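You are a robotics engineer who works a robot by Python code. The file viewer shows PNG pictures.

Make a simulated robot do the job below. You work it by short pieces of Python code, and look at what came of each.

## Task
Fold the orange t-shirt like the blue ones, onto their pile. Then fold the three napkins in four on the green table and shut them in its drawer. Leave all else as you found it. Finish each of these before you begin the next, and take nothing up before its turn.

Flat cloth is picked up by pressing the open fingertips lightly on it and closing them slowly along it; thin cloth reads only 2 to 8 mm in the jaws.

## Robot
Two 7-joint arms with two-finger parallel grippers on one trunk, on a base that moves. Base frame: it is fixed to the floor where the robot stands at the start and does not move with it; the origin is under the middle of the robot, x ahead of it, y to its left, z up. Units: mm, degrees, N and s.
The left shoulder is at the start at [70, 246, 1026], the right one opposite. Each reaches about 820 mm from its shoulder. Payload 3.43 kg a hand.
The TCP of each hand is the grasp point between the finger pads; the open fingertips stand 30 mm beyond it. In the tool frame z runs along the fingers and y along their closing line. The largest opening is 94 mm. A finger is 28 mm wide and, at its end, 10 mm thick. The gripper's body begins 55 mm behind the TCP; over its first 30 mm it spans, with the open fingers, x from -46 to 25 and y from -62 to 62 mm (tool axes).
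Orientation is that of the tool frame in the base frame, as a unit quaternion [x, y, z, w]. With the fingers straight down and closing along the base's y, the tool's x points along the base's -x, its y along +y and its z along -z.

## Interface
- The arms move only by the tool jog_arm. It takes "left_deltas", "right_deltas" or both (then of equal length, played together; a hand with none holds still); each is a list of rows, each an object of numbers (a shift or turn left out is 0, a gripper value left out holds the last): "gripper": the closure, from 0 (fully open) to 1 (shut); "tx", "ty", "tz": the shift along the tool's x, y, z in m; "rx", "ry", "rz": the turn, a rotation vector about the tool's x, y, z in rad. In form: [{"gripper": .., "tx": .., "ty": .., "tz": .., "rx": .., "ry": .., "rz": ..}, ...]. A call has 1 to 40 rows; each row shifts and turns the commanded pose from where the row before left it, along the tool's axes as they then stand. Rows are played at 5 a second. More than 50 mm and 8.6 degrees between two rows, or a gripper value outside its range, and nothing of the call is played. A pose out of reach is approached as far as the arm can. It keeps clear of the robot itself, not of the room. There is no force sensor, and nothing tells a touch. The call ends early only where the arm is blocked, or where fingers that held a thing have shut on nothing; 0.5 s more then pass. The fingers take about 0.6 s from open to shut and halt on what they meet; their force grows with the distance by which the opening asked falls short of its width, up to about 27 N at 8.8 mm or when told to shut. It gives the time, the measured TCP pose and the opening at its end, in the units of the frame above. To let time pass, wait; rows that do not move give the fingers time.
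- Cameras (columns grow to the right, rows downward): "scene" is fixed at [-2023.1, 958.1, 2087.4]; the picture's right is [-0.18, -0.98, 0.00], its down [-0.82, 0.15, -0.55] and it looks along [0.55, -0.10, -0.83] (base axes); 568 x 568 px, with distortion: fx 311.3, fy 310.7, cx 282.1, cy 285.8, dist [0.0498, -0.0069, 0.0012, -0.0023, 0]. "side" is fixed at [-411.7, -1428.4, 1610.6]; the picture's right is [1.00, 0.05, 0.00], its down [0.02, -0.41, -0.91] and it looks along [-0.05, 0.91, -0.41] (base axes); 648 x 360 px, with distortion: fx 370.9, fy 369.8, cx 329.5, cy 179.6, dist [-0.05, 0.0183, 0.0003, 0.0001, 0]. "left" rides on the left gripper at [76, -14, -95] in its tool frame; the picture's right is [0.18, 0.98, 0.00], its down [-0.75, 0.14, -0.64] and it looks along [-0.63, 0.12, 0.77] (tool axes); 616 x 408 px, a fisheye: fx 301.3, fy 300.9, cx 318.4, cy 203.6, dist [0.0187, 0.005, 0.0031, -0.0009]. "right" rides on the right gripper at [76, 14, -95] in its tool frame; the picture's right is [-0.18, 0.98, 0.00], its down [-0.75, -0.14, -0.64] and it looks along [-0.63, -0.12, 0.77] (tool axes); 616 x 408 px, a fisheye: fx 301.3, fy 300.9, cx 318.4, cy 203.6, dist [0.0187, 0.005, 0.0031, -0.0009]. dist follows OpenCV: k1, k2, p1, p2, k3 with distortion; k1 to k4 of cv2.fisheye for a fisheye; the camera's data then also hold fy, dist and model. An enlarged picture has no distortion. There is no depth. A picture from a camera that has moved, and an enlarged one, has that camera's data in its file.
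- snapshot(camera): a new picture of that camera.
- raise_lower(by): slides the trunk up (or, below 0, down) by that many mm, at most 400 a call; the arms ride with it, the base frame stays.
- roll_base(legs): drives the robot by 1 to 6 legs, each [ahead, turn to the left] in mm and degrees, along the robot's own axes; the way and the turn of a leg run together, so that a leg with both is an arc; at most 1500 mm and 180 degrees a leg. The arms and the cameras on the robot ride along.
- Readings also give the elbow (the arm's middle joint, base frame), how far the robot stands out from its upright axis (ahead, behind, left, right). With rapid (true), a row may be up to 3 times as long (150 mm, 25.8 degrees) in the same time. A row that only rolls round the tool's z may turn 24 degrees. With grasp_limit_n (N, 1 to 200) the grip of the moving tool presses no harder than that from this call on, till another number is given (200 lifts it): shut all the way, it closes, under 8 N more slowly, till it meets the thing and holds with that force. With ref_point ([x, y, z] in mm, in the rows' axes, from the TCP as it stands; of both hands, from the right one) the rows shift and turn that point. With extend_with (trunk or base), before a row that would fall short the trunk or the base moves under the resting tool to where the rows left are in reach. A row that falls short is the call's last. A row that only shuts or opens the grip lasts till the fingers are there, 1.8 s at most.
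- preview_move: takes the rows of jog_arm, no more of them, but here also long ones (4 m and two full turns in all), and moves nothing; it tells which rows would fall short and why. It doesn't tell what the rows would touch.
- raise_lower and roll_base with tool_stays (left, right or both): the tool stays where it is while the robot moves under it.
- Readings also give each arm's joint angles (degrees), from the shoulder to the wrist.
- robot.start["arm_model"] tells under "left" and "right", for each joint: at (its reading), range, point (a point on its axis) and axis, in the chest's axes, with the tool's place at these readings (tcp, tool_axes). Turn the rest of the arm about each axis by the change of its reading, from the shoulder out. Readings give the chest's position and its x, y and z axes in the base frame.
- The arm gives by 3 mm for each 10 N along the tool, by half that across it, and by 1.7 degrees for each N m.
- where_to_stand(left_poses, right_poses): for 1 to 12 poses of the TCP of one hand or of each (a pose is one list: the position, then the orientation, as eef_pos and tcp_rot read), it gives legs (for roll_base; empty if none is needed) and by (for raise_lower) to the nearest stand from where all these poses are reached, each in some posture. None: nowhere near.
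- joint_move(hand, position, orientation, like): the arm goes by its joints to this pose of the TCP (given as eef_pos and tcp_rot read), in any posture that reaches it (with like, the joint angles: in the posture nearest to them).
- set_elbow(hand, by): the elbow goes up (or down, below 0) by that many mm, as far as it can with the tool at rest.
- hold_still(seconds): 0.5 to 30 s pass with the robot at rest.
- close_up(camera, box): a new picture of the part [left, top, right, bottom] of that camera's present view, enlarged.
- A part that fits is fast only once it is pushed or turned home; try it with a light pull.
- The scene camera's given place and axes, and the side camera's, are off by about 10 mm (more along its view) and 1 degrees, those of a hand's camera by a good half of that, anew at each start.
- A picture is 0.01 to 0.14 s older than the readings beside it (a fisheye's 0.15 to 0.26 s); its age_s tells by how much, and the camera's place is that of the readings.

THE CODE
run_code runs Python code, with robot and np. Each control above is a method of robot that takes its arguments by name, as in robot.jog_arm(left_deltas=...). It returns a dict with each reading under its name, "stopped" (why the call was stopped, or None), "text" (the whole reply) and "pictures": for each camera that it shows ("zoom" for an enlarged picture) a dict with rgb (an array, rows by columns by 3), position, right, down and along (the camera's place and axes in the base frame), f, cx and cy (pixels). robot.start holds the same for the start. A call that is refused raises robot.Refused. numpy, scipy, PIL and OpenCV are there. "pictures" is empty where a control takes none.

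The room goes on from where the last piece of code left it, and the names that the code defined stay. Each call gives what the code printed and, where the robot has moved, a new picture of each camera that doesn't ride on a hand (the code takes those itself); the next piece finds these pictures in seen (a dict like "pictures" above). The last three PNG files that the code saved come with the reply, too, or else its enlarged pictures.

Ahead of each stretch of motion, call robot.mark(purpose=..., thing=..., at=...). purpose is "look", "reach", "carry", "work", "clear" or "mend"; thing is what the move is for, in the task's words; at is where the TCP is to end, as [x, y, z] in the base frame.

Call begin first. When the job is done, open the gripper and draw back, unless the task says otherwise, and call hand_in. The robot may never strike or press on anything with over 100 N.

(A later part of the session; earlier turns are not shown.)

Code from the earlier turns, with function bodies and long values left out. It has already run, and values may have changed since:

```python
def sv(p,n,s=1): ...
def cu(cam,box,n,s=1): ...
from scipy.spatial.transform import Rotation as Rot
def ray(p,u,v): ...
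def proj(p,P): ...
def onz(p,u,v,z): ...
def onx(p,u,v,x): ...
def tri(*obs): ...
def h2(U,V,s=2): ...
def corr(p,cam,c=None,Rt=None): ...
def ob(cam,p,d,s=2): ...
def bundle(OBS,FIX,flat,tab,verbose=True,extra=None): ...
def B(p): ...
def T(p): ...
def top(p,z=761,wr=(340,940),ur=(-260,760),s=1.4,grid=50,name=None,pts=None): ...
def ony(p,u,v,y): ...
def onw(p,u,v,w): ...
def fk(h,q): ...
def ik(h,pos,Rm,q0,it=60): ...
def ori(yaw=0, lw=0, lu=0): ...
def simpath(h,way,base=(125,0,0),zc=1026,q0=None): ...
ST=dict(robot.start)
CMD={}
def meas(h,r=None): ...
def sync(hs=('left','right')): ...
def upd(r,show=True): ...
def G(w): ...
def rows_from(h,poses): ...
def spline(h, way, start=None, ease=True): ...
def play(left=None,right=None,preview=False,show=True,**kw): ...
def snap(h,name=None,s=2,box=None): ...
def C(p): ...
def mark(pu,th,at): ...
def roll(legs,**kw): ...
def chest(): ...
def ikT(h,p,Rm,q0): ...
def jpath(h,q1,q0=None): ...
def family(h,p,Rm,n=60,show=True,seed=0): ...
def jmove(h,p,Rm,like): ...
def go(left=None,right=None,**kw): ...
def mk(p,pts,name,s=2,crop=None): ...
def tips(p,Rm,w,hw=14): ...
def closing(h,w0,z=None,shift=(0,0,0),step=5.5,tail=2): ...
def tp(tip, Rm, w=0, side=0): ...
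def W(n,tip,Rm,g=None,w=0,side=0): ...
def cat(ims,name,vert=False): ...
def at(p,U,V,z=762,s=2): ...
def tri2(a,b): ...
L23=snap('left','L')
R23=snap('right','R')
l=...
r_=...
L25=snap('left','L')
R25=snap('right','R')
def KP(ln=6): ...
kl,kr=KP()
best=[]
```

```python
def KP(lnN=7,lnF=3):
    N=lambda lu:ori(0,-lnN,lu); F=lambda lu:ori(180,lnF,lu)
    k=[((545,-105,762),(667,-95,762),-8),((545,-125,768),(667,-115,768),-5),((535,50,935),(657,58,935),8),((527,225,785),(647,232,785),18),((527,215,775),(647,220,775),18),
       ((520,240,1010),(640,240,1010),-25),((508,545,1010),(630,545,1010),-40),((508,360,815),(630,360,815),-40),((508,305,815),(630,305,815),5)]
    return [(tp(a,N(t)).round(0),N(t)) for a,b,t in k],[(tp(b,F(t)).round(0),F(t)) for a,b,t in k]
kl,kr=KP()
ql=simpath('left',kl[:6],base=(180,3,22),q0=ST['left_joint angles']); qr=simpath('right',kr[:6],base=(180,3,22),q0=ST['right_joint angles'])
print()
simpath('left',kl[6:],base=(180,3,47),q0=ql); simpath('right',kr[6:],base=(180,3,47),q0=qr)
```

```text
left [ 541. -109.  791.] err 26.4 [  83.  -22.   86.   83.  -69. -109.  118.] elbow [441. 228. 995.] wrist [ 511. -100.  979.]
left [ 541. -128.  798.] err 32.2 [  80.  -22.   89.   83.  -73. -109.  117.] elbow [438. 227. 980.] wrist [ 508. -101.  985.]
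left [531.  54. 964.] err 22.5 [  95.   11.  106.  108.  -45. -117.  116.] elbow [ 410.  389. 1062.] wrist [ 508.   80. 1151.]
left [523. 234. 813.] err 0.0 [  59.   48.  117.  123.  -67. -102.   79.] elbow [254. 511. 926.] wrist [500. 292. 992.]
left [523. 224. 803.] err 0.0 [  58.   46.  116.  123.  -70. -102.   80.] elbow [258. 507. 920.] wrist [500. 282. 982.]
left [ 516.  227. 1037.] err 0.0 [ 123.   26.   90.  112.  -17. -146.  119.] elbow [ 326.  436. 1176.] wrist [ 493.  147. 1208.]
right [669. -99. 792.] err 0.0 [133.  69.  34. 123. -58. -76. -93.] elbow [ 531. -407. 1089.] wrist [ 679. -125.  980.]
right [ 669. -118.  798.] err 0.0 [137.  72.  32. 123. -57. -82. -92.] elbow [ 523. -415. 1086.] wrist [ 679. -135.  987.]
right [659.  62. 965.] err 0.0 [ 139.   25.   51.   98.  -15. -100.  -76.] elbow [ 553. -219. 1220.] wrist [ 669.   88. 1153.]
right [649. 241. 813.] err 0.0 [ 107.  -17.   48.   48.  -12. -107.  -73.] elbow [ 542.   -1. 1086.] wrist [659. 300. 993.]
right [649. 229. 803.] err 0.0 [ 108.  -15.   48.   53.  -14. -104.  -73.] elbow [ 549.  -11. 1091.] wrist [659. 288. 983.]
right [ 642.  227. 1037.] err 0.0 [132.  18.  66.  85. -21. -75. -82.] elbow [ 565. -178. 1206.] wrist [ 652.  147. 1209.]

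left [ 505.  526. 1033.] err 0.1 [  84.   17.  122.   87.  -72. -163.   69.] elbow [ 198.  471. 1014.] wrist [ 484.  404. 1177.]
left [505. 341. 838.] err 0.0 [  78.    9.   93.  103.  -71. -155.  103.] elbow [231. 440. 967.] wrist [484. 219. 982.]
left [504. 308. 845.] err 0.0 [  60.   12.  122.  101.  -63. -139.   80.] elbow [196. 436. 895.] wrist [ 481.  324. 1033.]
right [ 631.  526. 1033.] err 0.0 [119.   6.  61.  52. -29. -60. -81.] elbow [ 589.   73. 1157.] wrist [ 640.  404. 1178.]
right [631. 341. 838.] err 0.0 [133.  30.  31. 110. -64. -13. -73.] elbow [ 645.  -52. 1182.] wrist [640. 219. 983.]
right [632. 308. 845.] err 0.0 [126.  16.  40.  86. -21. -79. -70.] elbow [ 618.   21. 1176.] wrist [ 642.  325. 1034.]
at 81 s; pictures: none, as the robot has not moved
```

```python
def KP(lnN=7,lnF=3):
    N=lambda lu:ori(0,-lnN,lu); F=lambda lu:ori(180,lnF,lu)
    k=[((545,-105,762),(667,-95,762),-8),((545,-120,768),(667,-110,768),-3),((535,60,935),(657,68,935),8),((527,225,785),(647,232,785),22),((527,215,775),(647,220,775),18),
       ((520,240,1010),(640,240,1010),-10),((508,545,1010),(630,545,1010),-25),((508,360,815),(630,360,815),-28),((508,305,815),(630,305,815),5)]
    return [(tp(a,N(t)).round(0),N(t)) for a,b,t in k],[(tp(b,F(t)).round(0),F(t)) for a,b,t in k]
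kl,kr=KP()
for h,k in(('left',kl),('right',kr)):
    q=simpath(h,k[:3],base=(126,-7,0),q0=ST[h+'_joint angles'])
    q=simpath(h,k[2:6],base=(185,9,30),q0=q)
    q=simpath(h,k[6:],base=(200,22,50),q0=q); print()
l=spline('left',[(7,(520,30,860),ori(-45,-4,-4),G(46)),(7,tp((545,-103,790),ori(0,-7,-8)),ori(0,-7,-8),G(40))])
r_=spline('right',[(7,(668,-105,850),ori(135,3,-4),G(44)),(7,tp((667,-93,790),ori(180,3,-8)),ori(180,3,-8),G(40))])
l+=spline('left',[W(3,(545,-103,762),ori(0,-7,-8)),W(10,(535,60,935),ori(0,-7,8))],start=l[-1])
r_+=spline('right',[W(3,(667,-93,762),ori(180,3,-8)),W(10,(657,68,935),ori(180,3,8))],start=r_[-1])
play(l,r_,preview=True);
```

```text
left [ 541. -109.  791.] err 0.0 [129. -21.  49.  86. -29. -65.  96.] elbow [ 414.  116. 1175.] wrist [ 518. -135.  978.]
left [ 541. -122.  798.] err 0.0 [129. -19.  50.  87. -31. -61.  95.] elbow [ 416.  125. 1178.] wrist [ 518. -132.  986.]
left [531.  64. 964.] err 0.0 [152.  29.  49. 120. -27. -69.  81.] elbow [ 336.  361. 1251.] wrist [ 508.   90. 1151.]
left [531.  64. 964.] err 0.0 [141.   1.  71. 103. -21. -69.  72.] elbow [ 297.  333. 1246.] wrist [ 508.   90. 1151.]
left [523. 236. 813.] err 0.0 [120.  31.  53. 116. -44. -50.  45.] elbow [ 261.  487. 1139.] wrist [500. 307. 988.]
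left [523. 224. 803.] err 0.0 [122.  26.  51. 116. -48. -47.  50.] elbow [ 278.  469. 1152.] wrist [500. 282. 982.]
left [ 516.  235. 1039.] err 0.0 [154.  17.  60. 106. -16. -92.  65.] elbow [ 211.  376. 1276.] wrist [ 493.  202. 1225.]
left [ 504.  532. 1037.] err 0.0 [136.  16.  57.  82. -42. -93.  32.] elbow [ 147.  430. 1221.] wrist [ 482.  452. 1208.]
left [504. 346. 841.] err 0.0 [133.  -5.  54. 105. -58. -73.  68.] elbow [ 238.  370. 1209.] wrist [ 482.  257. 1007.]
left [504. 308. 845.] err 0.0 [119.  12.  63. 104. -45. -68.  47.] elbow [ 196.  453. 1156.] wrist [ 481.  324. 1033.]

right [669. -99. 792.] err 0.0 [ 105.   27.   63.   85.  -44.  -79. -108.] elbow [ 461. -360. 1081.] wrist [ 679. -125.  980.]
right [ 669. -112.  798.] err 0.0 [ 107.   26.   61.   85.  -44.  -83. -106.] elbow [ 461. -355. 1091.] wrist [ 679. -122.  987.]
right [659.  72. 965.] err 0.0 [ 117.  -15.   65.   43.  -11. -121.  -87.] elbow [ 445. -151. 1137.] wrist [ 669.   98. 1153.]
right [659.  72. 965.] err 0.2 [ 141.   38.   51.  107.  -19. -105.  -66.] elbow [ 594. -225. 1201.] wrist [ 669.   98. 1153.]
right [649. 243. 813.] err 0.0 [ 109.   -4.   50.   62.  -17. -108.  -64.] elbow [ 587.    7. 1104.] wrist [659. 314. 989.]
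right [649. 229. 803.] err 0.0 [111.   1.  51.  71. -23. -99. -66.] elbow [ 601.  -17. 1113.] wrist [659. 288. 983.]
right [ 642.  235. 1040.] err 0.0 [133.  20.  66.  83. -17. -96. -68.] elbow [ 591. -128. 1209.] wrist [ 652.  202. 1227.]
right [ 632.  532. 1037.] err 0.0 [119.   3.  64.  43. -24. -85. -70.] elbow [ 592.  124. 1156.] wrist [ 642.  452. 1209.]
right [632. 346. 841.] err 0.0 [129.  40.  42. 112. -65. -40. -60.] elbow [ 690.  -41. 1157.] wrist [ 642.  257. 1009.]
right [632. 308. 845.] err 0.0 [128.  26.  43.  97. -29. -79. -61.] elbow [ 662.   20. 1174.] wrist [ 642.  325. 1034.]

left_deltas 27 rows, max 33.8 6.5
right_deltas 27 rows, max 33.6 6.5
every row is in reach
at 81 s; pictures: scene, side
```

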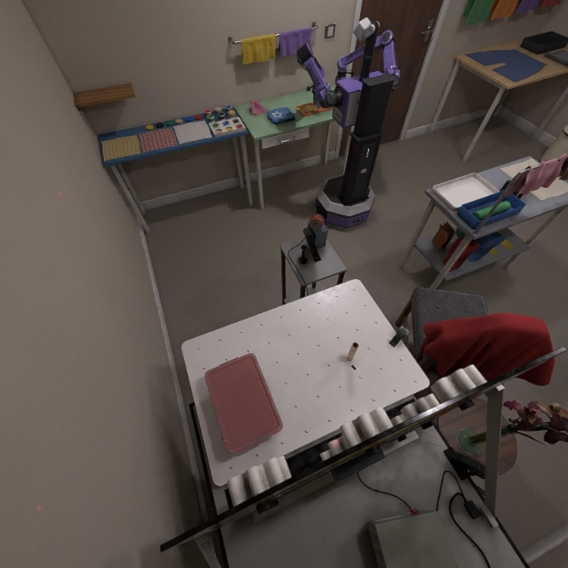

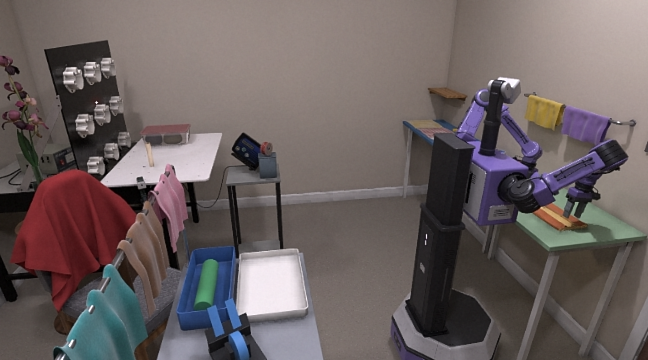

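```python
N=lambda lu,y=3.5:ori(y,-5,lu); F=lambda lu,y=3.5:ori(180+y,2,lu)
mark('reach','orange t-shirt',(545,-108,820))
l=spline('left',[(7,(515,30,860),ori(-45,-4,-4),G(46)),W(7,(545,-106,790),N(-8),G(40))])
r_=spline('right',[(7,(668,-105,850),ori(137,3,-4),G(44)),W(7,(663,-98,790),F(-8),G(40))])
go(l,r_)
L26=snap('left'); R26=snap('right'); D26=snap('side','D',box=[500,140,640,250])
def pred(h,p,tip,Rm,w,name):
    mk(p,[(t,'cyan') for t in tips(tp(tip,Rm),Rm,w)],name,4,(700,100,1900,1000))
pred('left',L26,(545,-106,764),N(-8),40,'L'); pred('right',R26,(663,-98,764),F(-8),40,'R')
```

```text
t 85.2 stopped None base [126.1  -6.6] 0.3 chest z 1025.1
  left [ 541.8 -110.4  819.4] err [-0.6 -0.3 -0.2] 0.1 w 41.3 q [128, -17, 53, 86, -27, -72, 100] elb [ 419.  132. 1179.]
  right [ 663.6 -101.9  819.3] err [-0.4  0.2 -0.4] 0.3 w 40.6 q [107, 29, 64, 88, -44, -81, -109] elb [ 456. -372. 1092.]
at 85 s; pictures: scene, side, D.png, L.png, R.png
```

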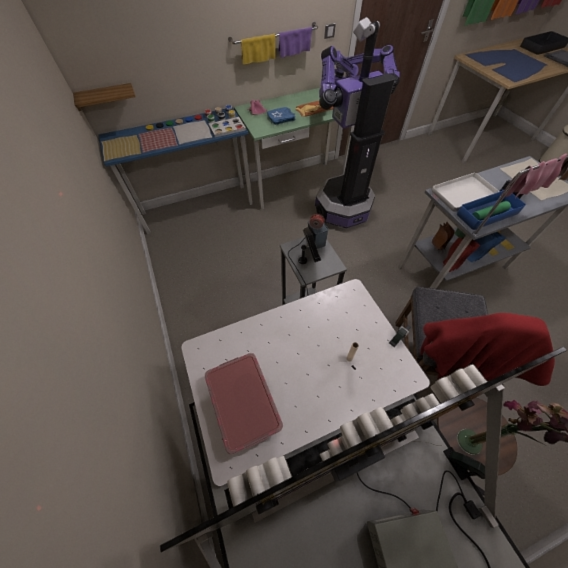

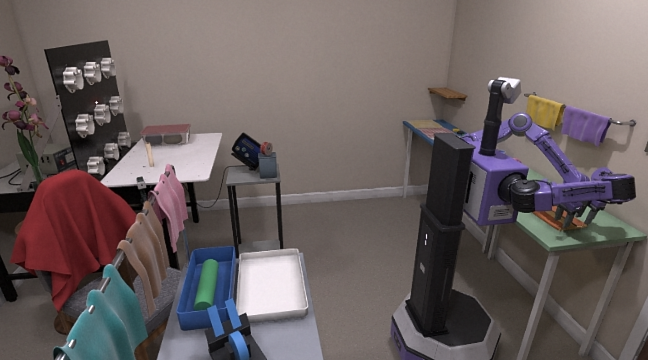

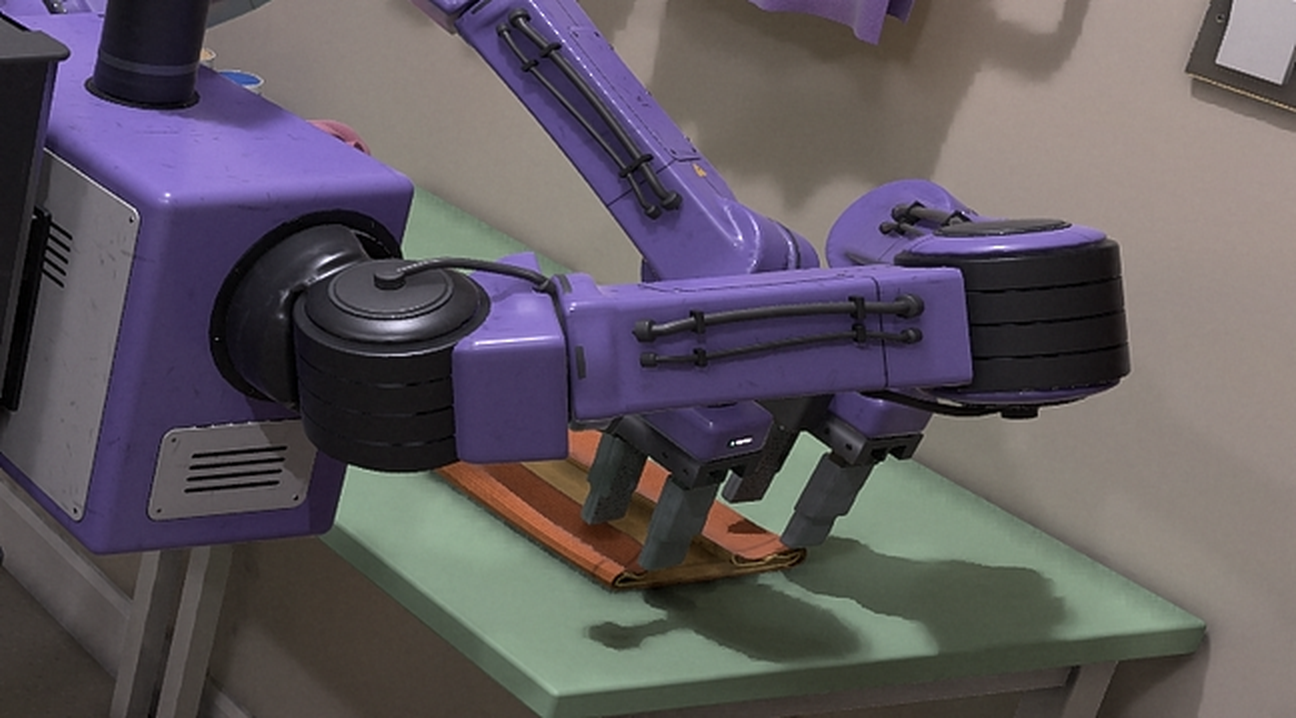

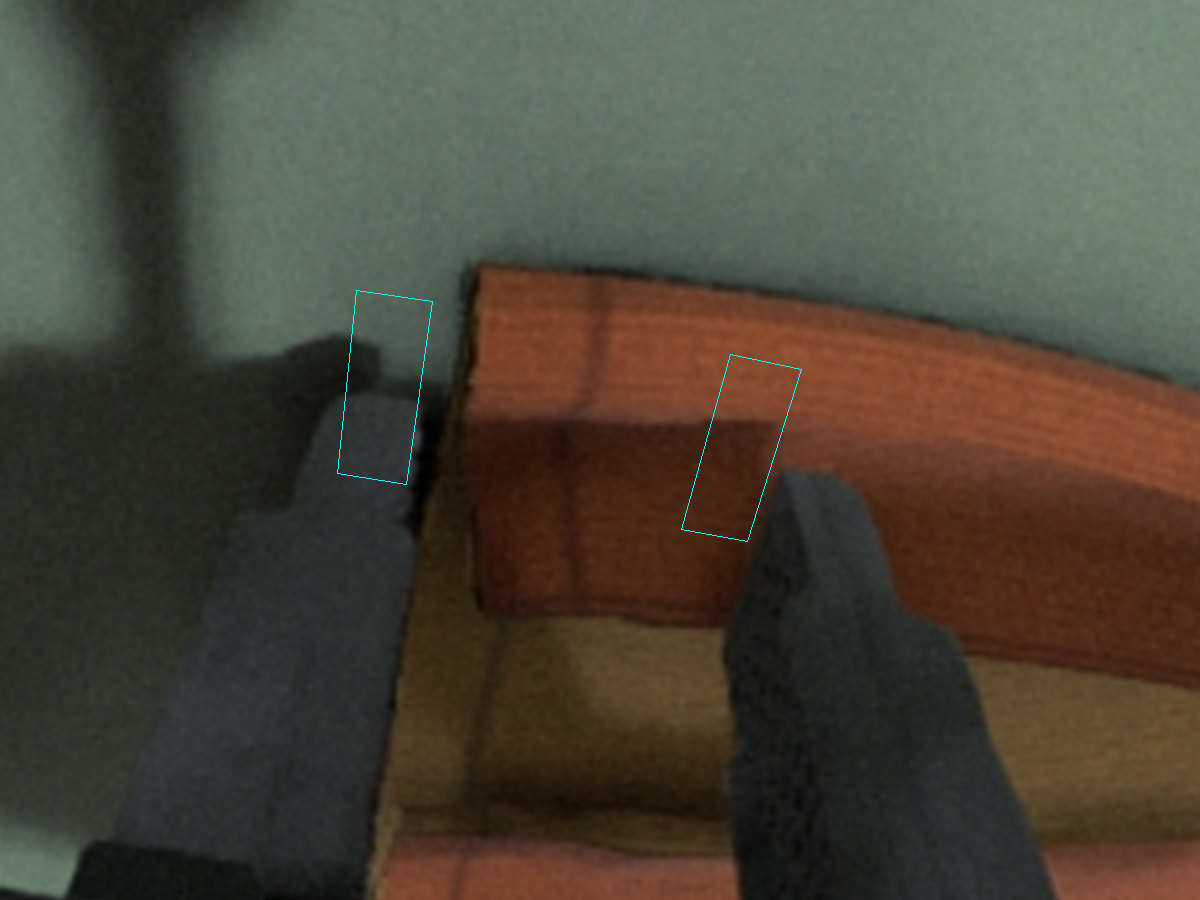

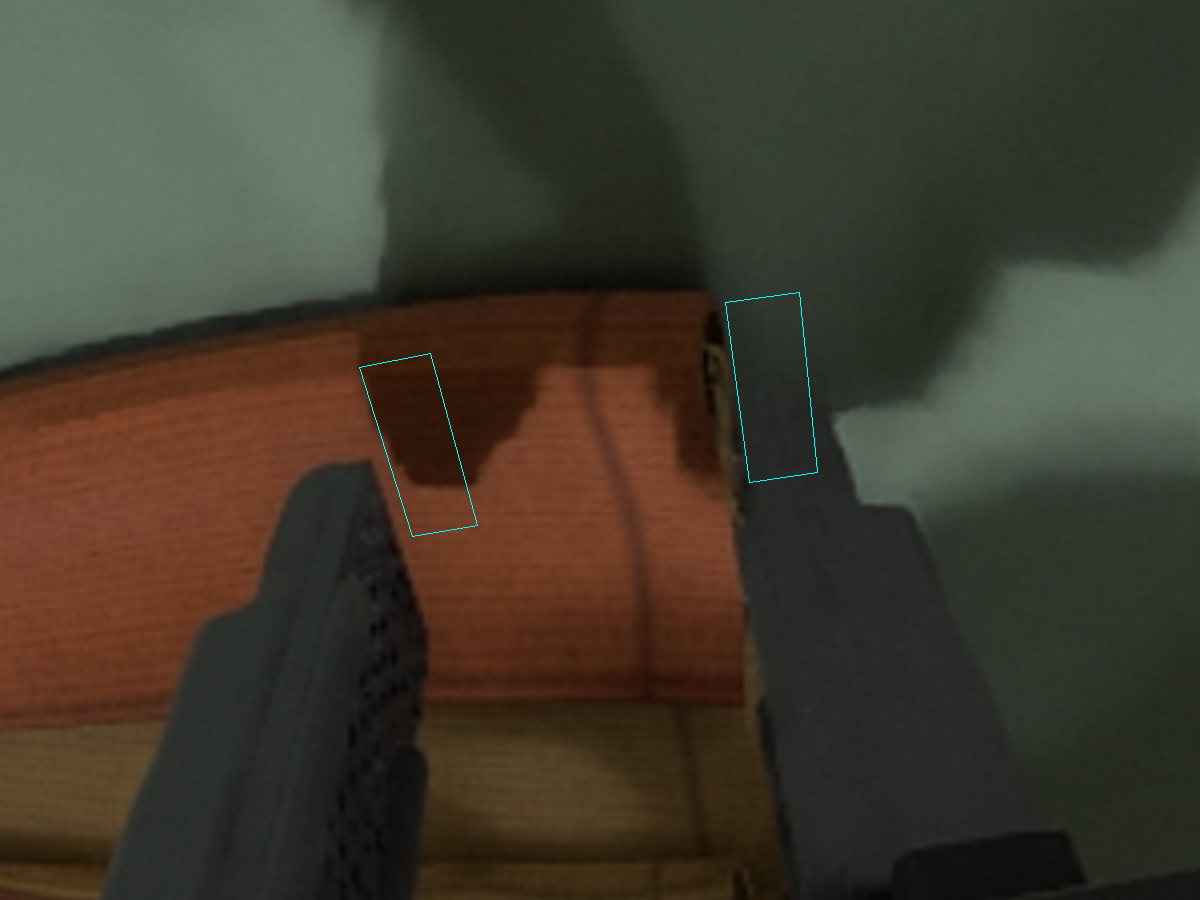

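```python
mark('reach','orange t-shirt',(545,-90,792))
go(spline('left',[W(4,(545,-104,762),N(-8))]),spline('right',[W(4,(662,-99,762),F(-8))]))
cl=closing('left',41,None,shift=(-1,15,-1),tail=2); cr=closing('right',41,None,shift=(-1,15,-1),tail=2)
go(cl,cr)
L27=snap('left','L',box=[200,40,460,240]); R27=snap('right','R',box=[200,40,460,240])
```

```text
t 86.7 stopped None base [126.1  -6.6] 0.3 chest z 1025.5
  left [ 542.  -108.2  794.3] err [-0.4 -0.1  2.7] 0.6 w 41.0 q [123, -16, 53, 86, -33, -71, 102] elb [ 432.  135. 1160.]
  right [ 662.2 -102.2  794.2] err [-0.8  0.9  2.5] 0.2 w 39.4 q [105, 29, 63, 88, -46, -78, -110] elb [ 459. -371. 1082.]
t 88.9 stopped None base [126.1  -6.6] 0.3 chest z 1025.4
  left [540.8 -95.  793.5] err [-0.6 -1.8  2.9] 0.3 w 7.7 q [125, -14, 52, 89, -34, -70, 102] elb [ 431.  142. 1166.]
  right [660.9 -88.9 793.4] err [-1.1 -0.7  2.7] 0.3 w 7.4 q [105, 27, 63, 87, -46, -77, -109] elb [ 462. -361. 1082.]
at 89 s; pictures: scene, side, L.png, R.png
```

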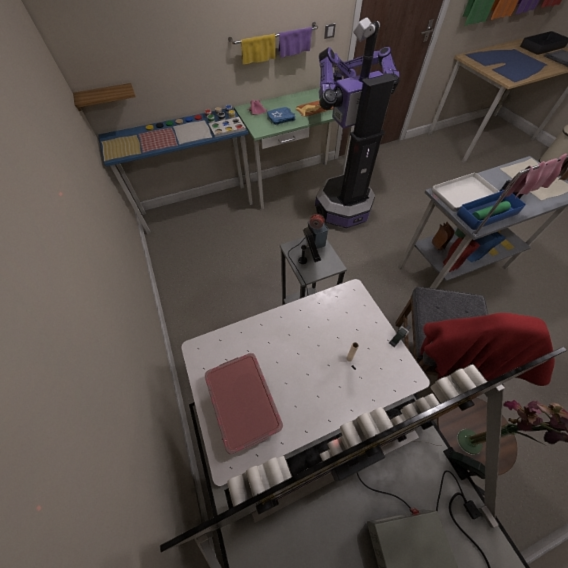

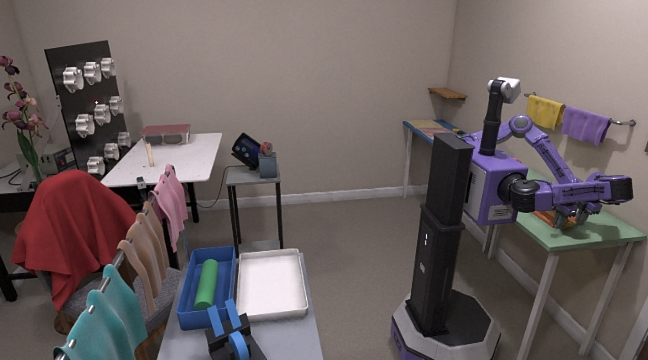

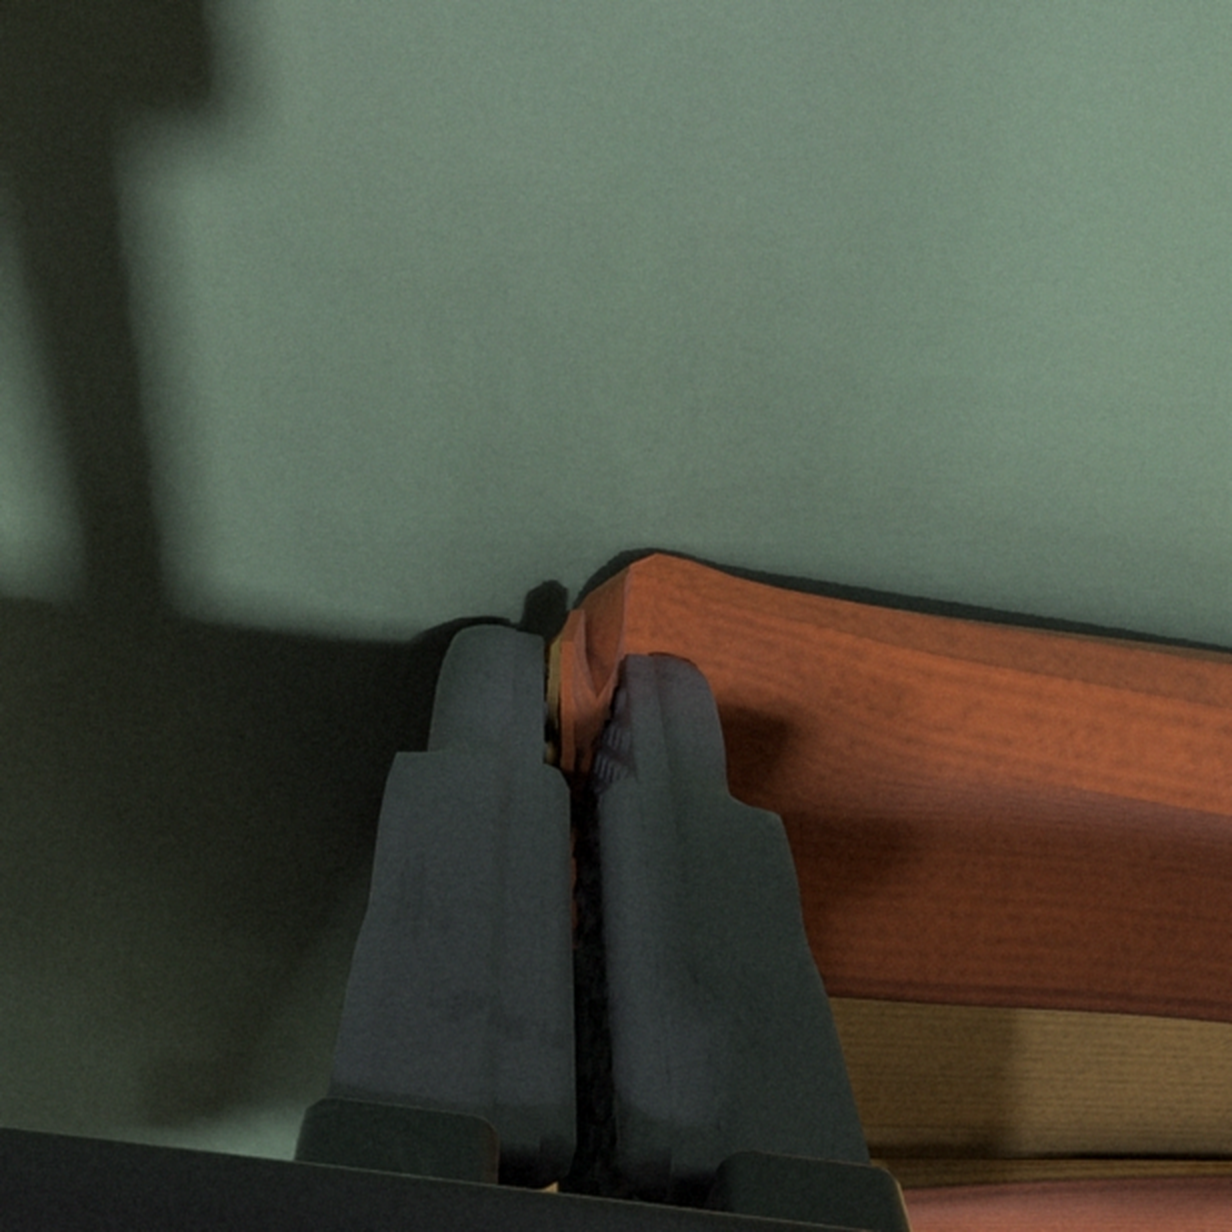

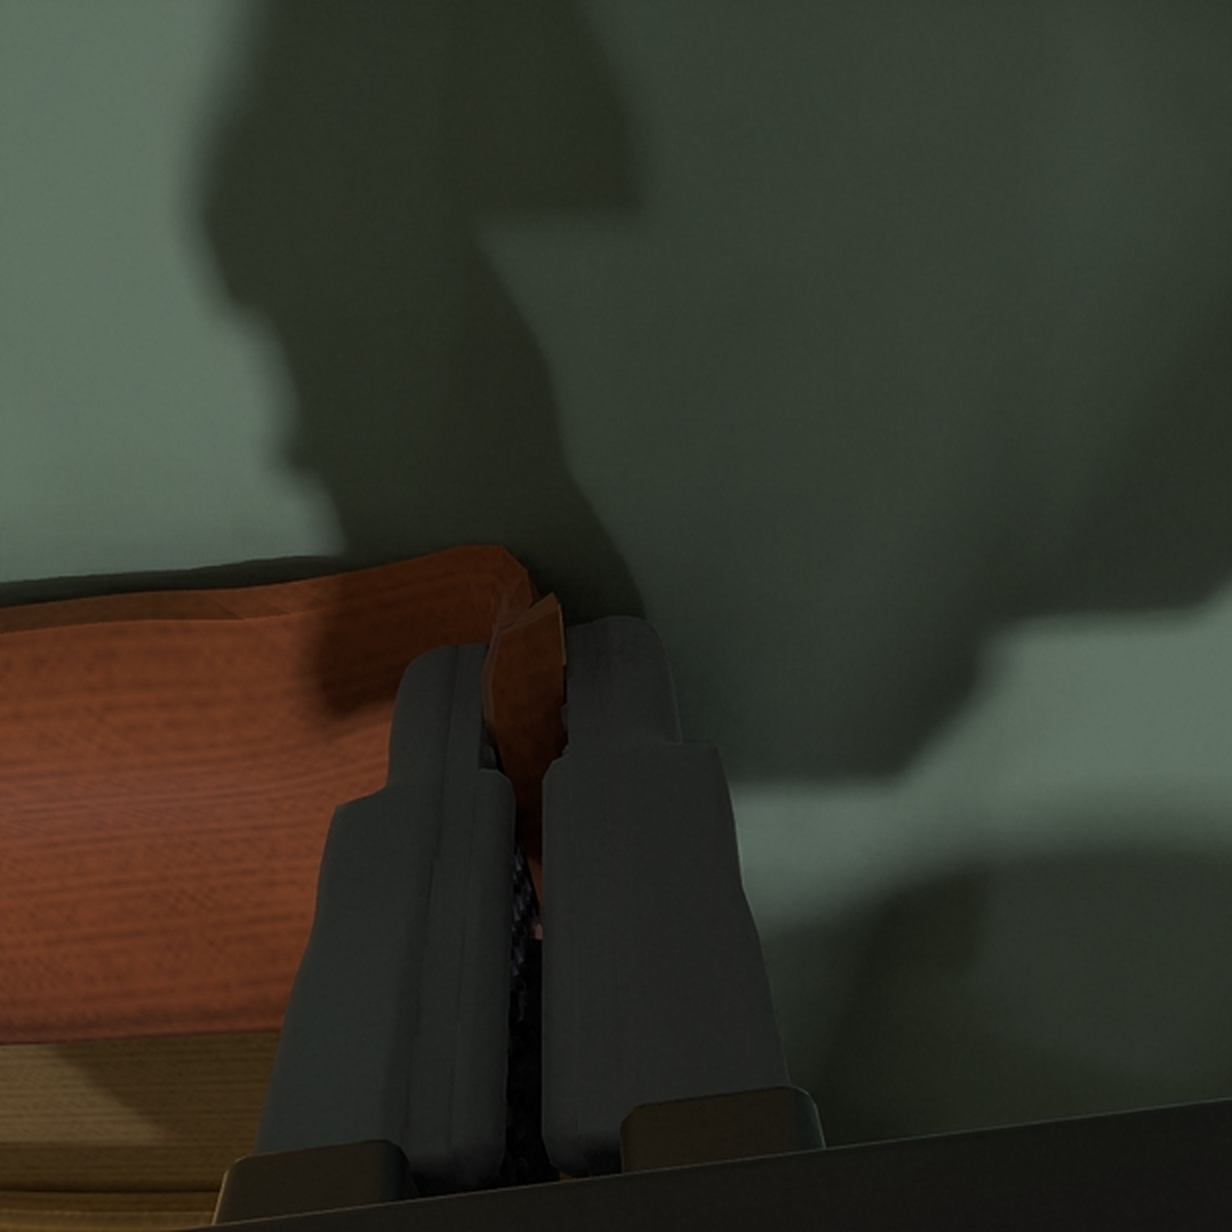

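```python
mark('work','orange t-shirt',(533,55,942))
l=spline('left',[W(2,(544,-98,768),N(-7)),W(3,(545,-112,774),N(-5)),W(4,(543,-78,845),N(0)),W(4,(539,-15,898),N(4)),W(4,(535,52,912),N(8))])
r_=spline('right',[W(2,(662,-92,768),F(-7)),W(3,(663,-105,774),F(-5)),W(4,(661,-71,845),F(0)),W(4,(657,-8,898),F(4)),W(4,(653,59,912),F(8))])
go(l,r_)
L28=snap('left','L'); R28=snap('right','R'); S28=snap('scene','S',box=[280,75,335,130])
```

```text
t 92.8 stopped None base [126.1  -6.6] 0.3 chest z 1024.9
  left [531.9  56.  941.5] err [-0.5 -0.2 -0.1] 0.4 w 6.7 q [143, 32, 56, 119, -33, -72, 91] elb [ 365.  367. 1221.]
  right [653.6  63.5 941.8] err [-0.5  0.3  0.1] 0.4 w 7.0 q [117, -11, 65, 52, -16, -114, -90] elb [ 452. -174. 1140.]
at 93 s; pictures: scene, side, L.png, R.png, S.png
```

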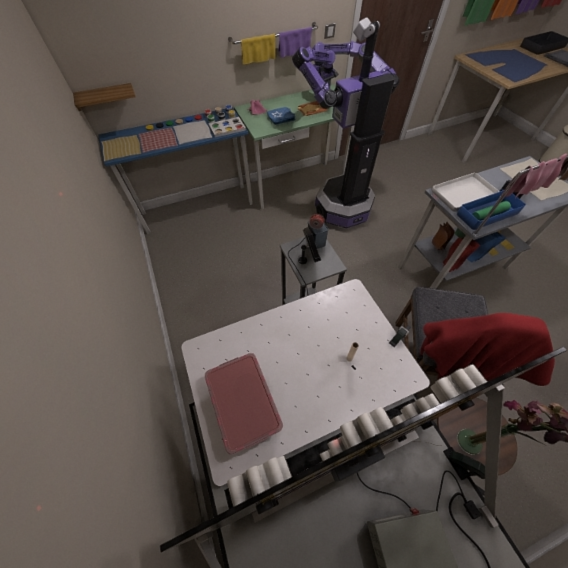

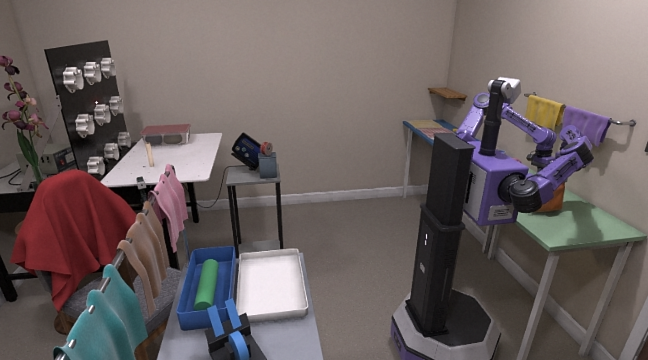

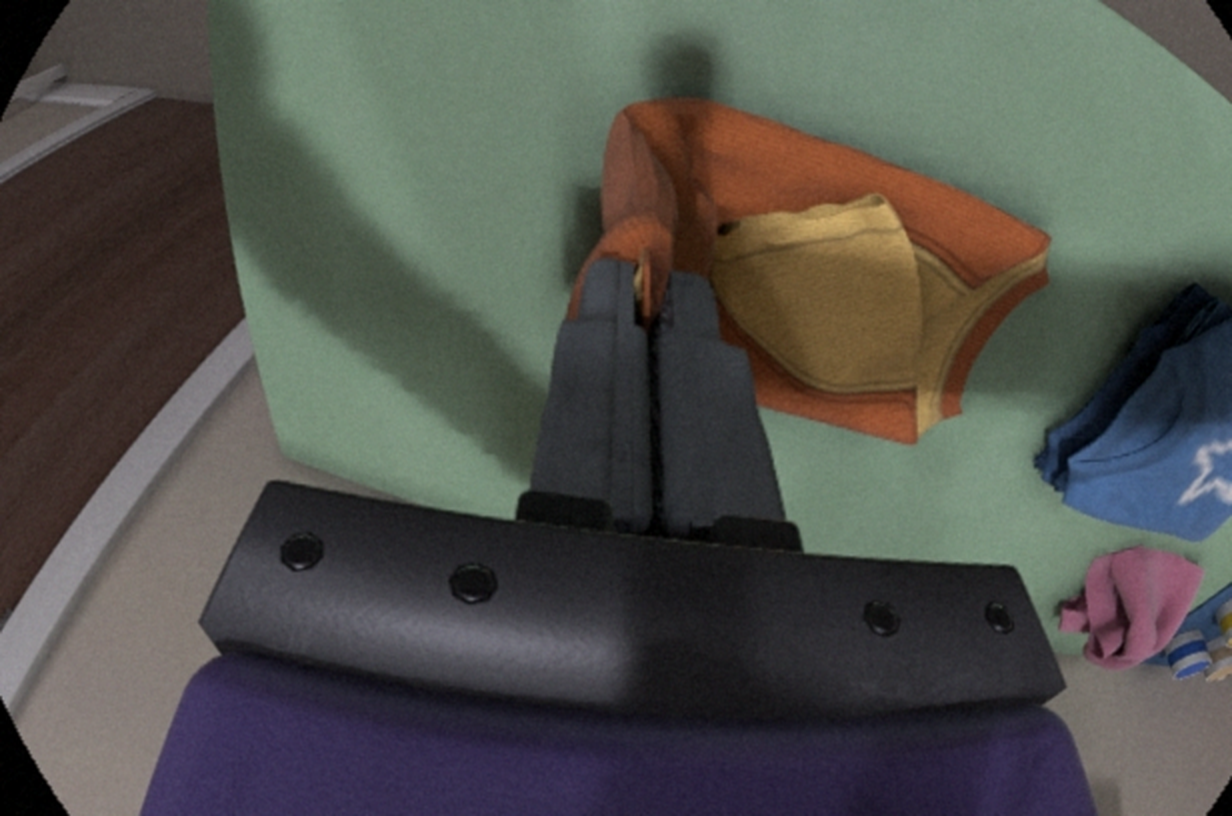

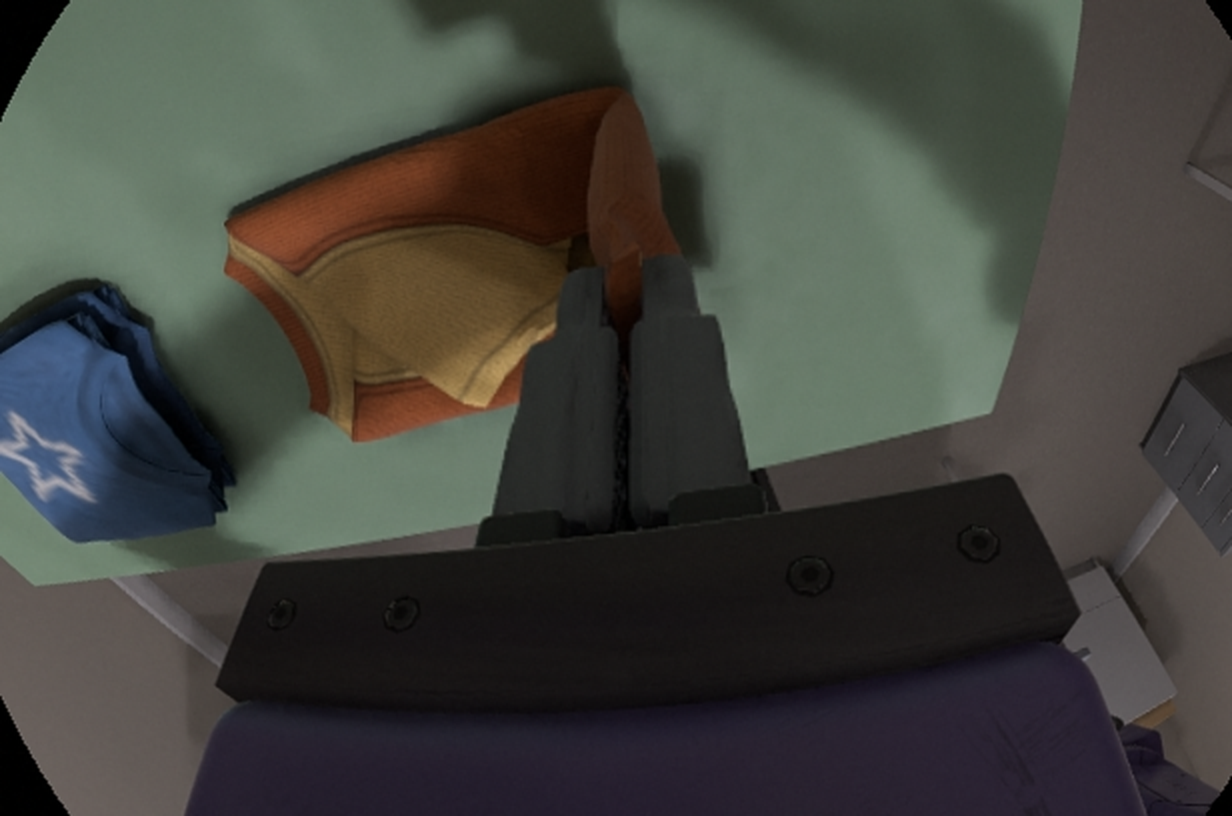

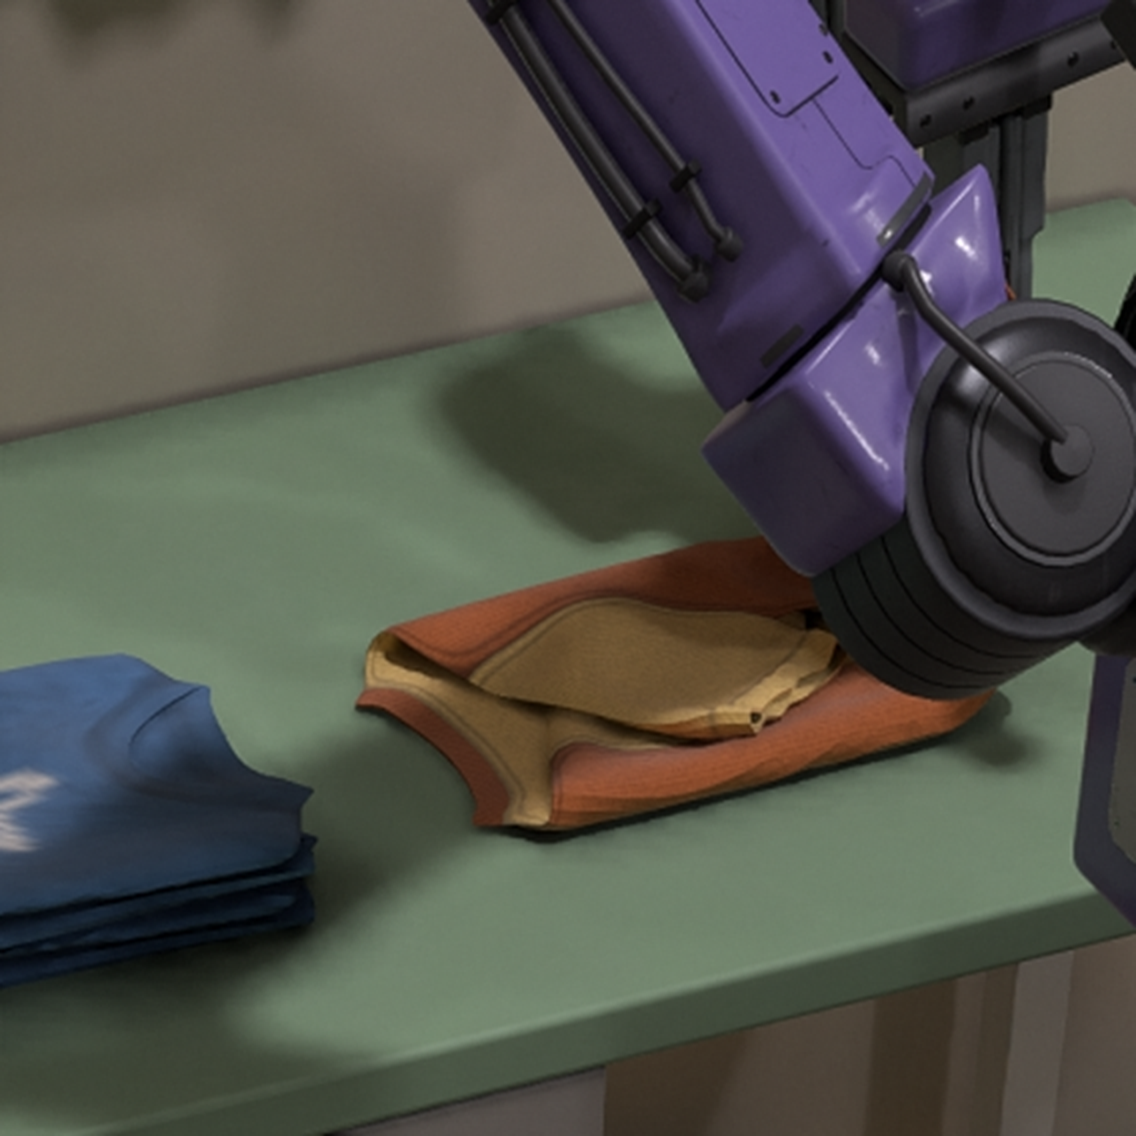

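```python
for n,a,b in [('near sh',(1049,240),(353,440)),('far sh',(916,443),(226,222)),('near col',(1047,281),(311,408)),('far col',(962,413),(225,270)),('sleeve tip',(876,196),(482,407))]:
    print(n,tri2((L28,*a),(R28,*b)))
mark('work','orange t-shirt',(532,56,942))
keep={h:CMD[h] for h in CMD}
r=roll([[58,30]],tool_stays='both')
print([meas(h)[0]-keep[h][0] for h in keep])
```

```text
near sh (array([513.6, 230.5, 772.2]), [1.3, 1.3])
far sh (array([663.2, 239. , 768.5]), [1.3, 1.3])
near col (array([536.6, 251.4, 761.9]), [1.6, 1.6])
far col (array([636.3, 258.7, 760.2]), [1.2, 1.2])
sleeve tip (array([527.2, 138.8, 782. ]), [4.1, 4.1])
t 98.2 stopped None base [180.2   5.9] 30.6 chest z 1025.3
  left [532.9  56.1 941.7] err [0. 0. 0.] 0.0 w 6.7 q [132, 0, 75, 101, -28, -74, 81] elb [ 320.  341. 1215.]
  right [654.6  64.  942.2] err [0. 0. 0.] 0.0 w 7.0 q [140, 40, 50, 110, -24, -102, -70] elb [ 596. -233. 1195.]
[array([ 0.5, -0.1,  0.1]), array([0.6, 0.9, 0.5])]
at 98 s; pictures: scene, side
```

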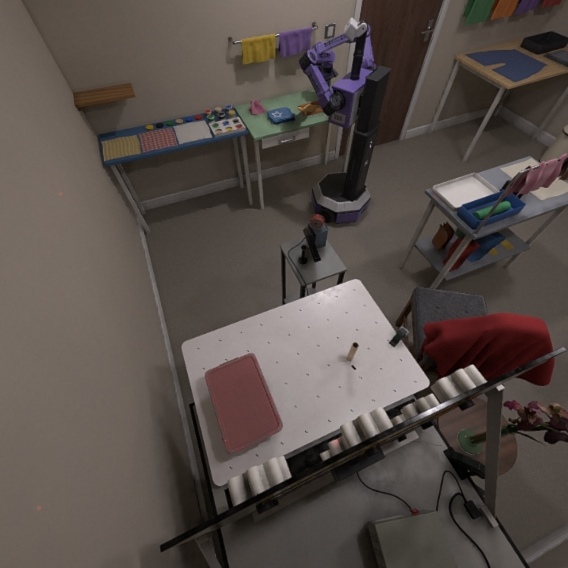

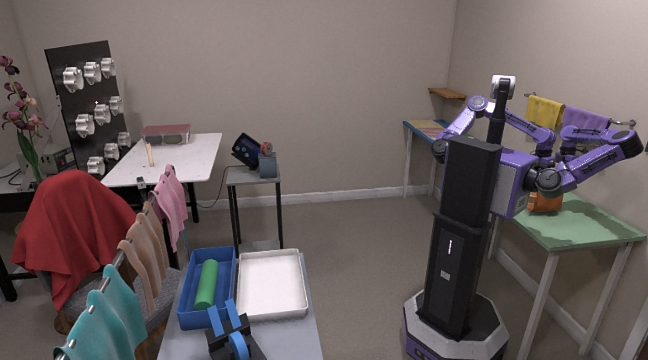

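```python
mark('work','orange t-shirt',(528,226,813))
l=spline('left',[W(4,(532,128,890),N(17)),W(4,(530,185,842),N(27)),W(4,(529,209,788),N(36))])
r_=spline('right',[W(4,(650,135,890),F(17)),W(4,(648,192,842),F(27)),W(4,(647,216,788),F(36))])
go(l,r_)
La=snap('left','La'); Ra=snap('right','Ra')
mark('clear','orange t-shirt',(528,205,828))
go(spline('left',[W(4,(529,212,788),N(36),G(54),54,1)],ease=False),spline('right',[W(4,(647,219,788),F(36),G(54),54,-1)],ease=False))
L29=snap('left','L',box=[200,20,480,240]); R29=snap('right','R',box=[160,20,440,240]); S29=snap('scene','S',box=[280,80,335,130])
```

```text
t 101.1 stopped None base [180.2   5.9] 30.6 chest z 1025.3
  left [526.9 227.3 811.8] err [ 0.3  0.7 -0.4] 0.1 w 4.5 q [102, 39, 67, 110, -39, -58, 41] elb [ 242.  514. 1063.]
  right [648.  233.8 811.6] err [ 0.   0.1 -0.7] 0.3 w 7.0 q [106, -15, 41, 48, -1, -128, -62] elb [ 553.   45. 1077.]
t 102.5 stopped None base [180.2   5.9] 30.6 chest z 1025.2
  left [527.9 207.4 827.7] err [ 0.4 -0.4 -0.4] 0.2 w 53.4 q [104, 37, 68, 112, -38, -57, 44] elb [ 251.  508. 1075.]
  right [649.9 214.6 827.5] err [-0.  -0.2 -0.5] 0.2 w 53.8 q [111, -11, 42, 57, -2, -124, -63] elb [ 564.   28. 1105.]
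at 103 s; pictures: scene, side, L.png, R.png, S.png
```

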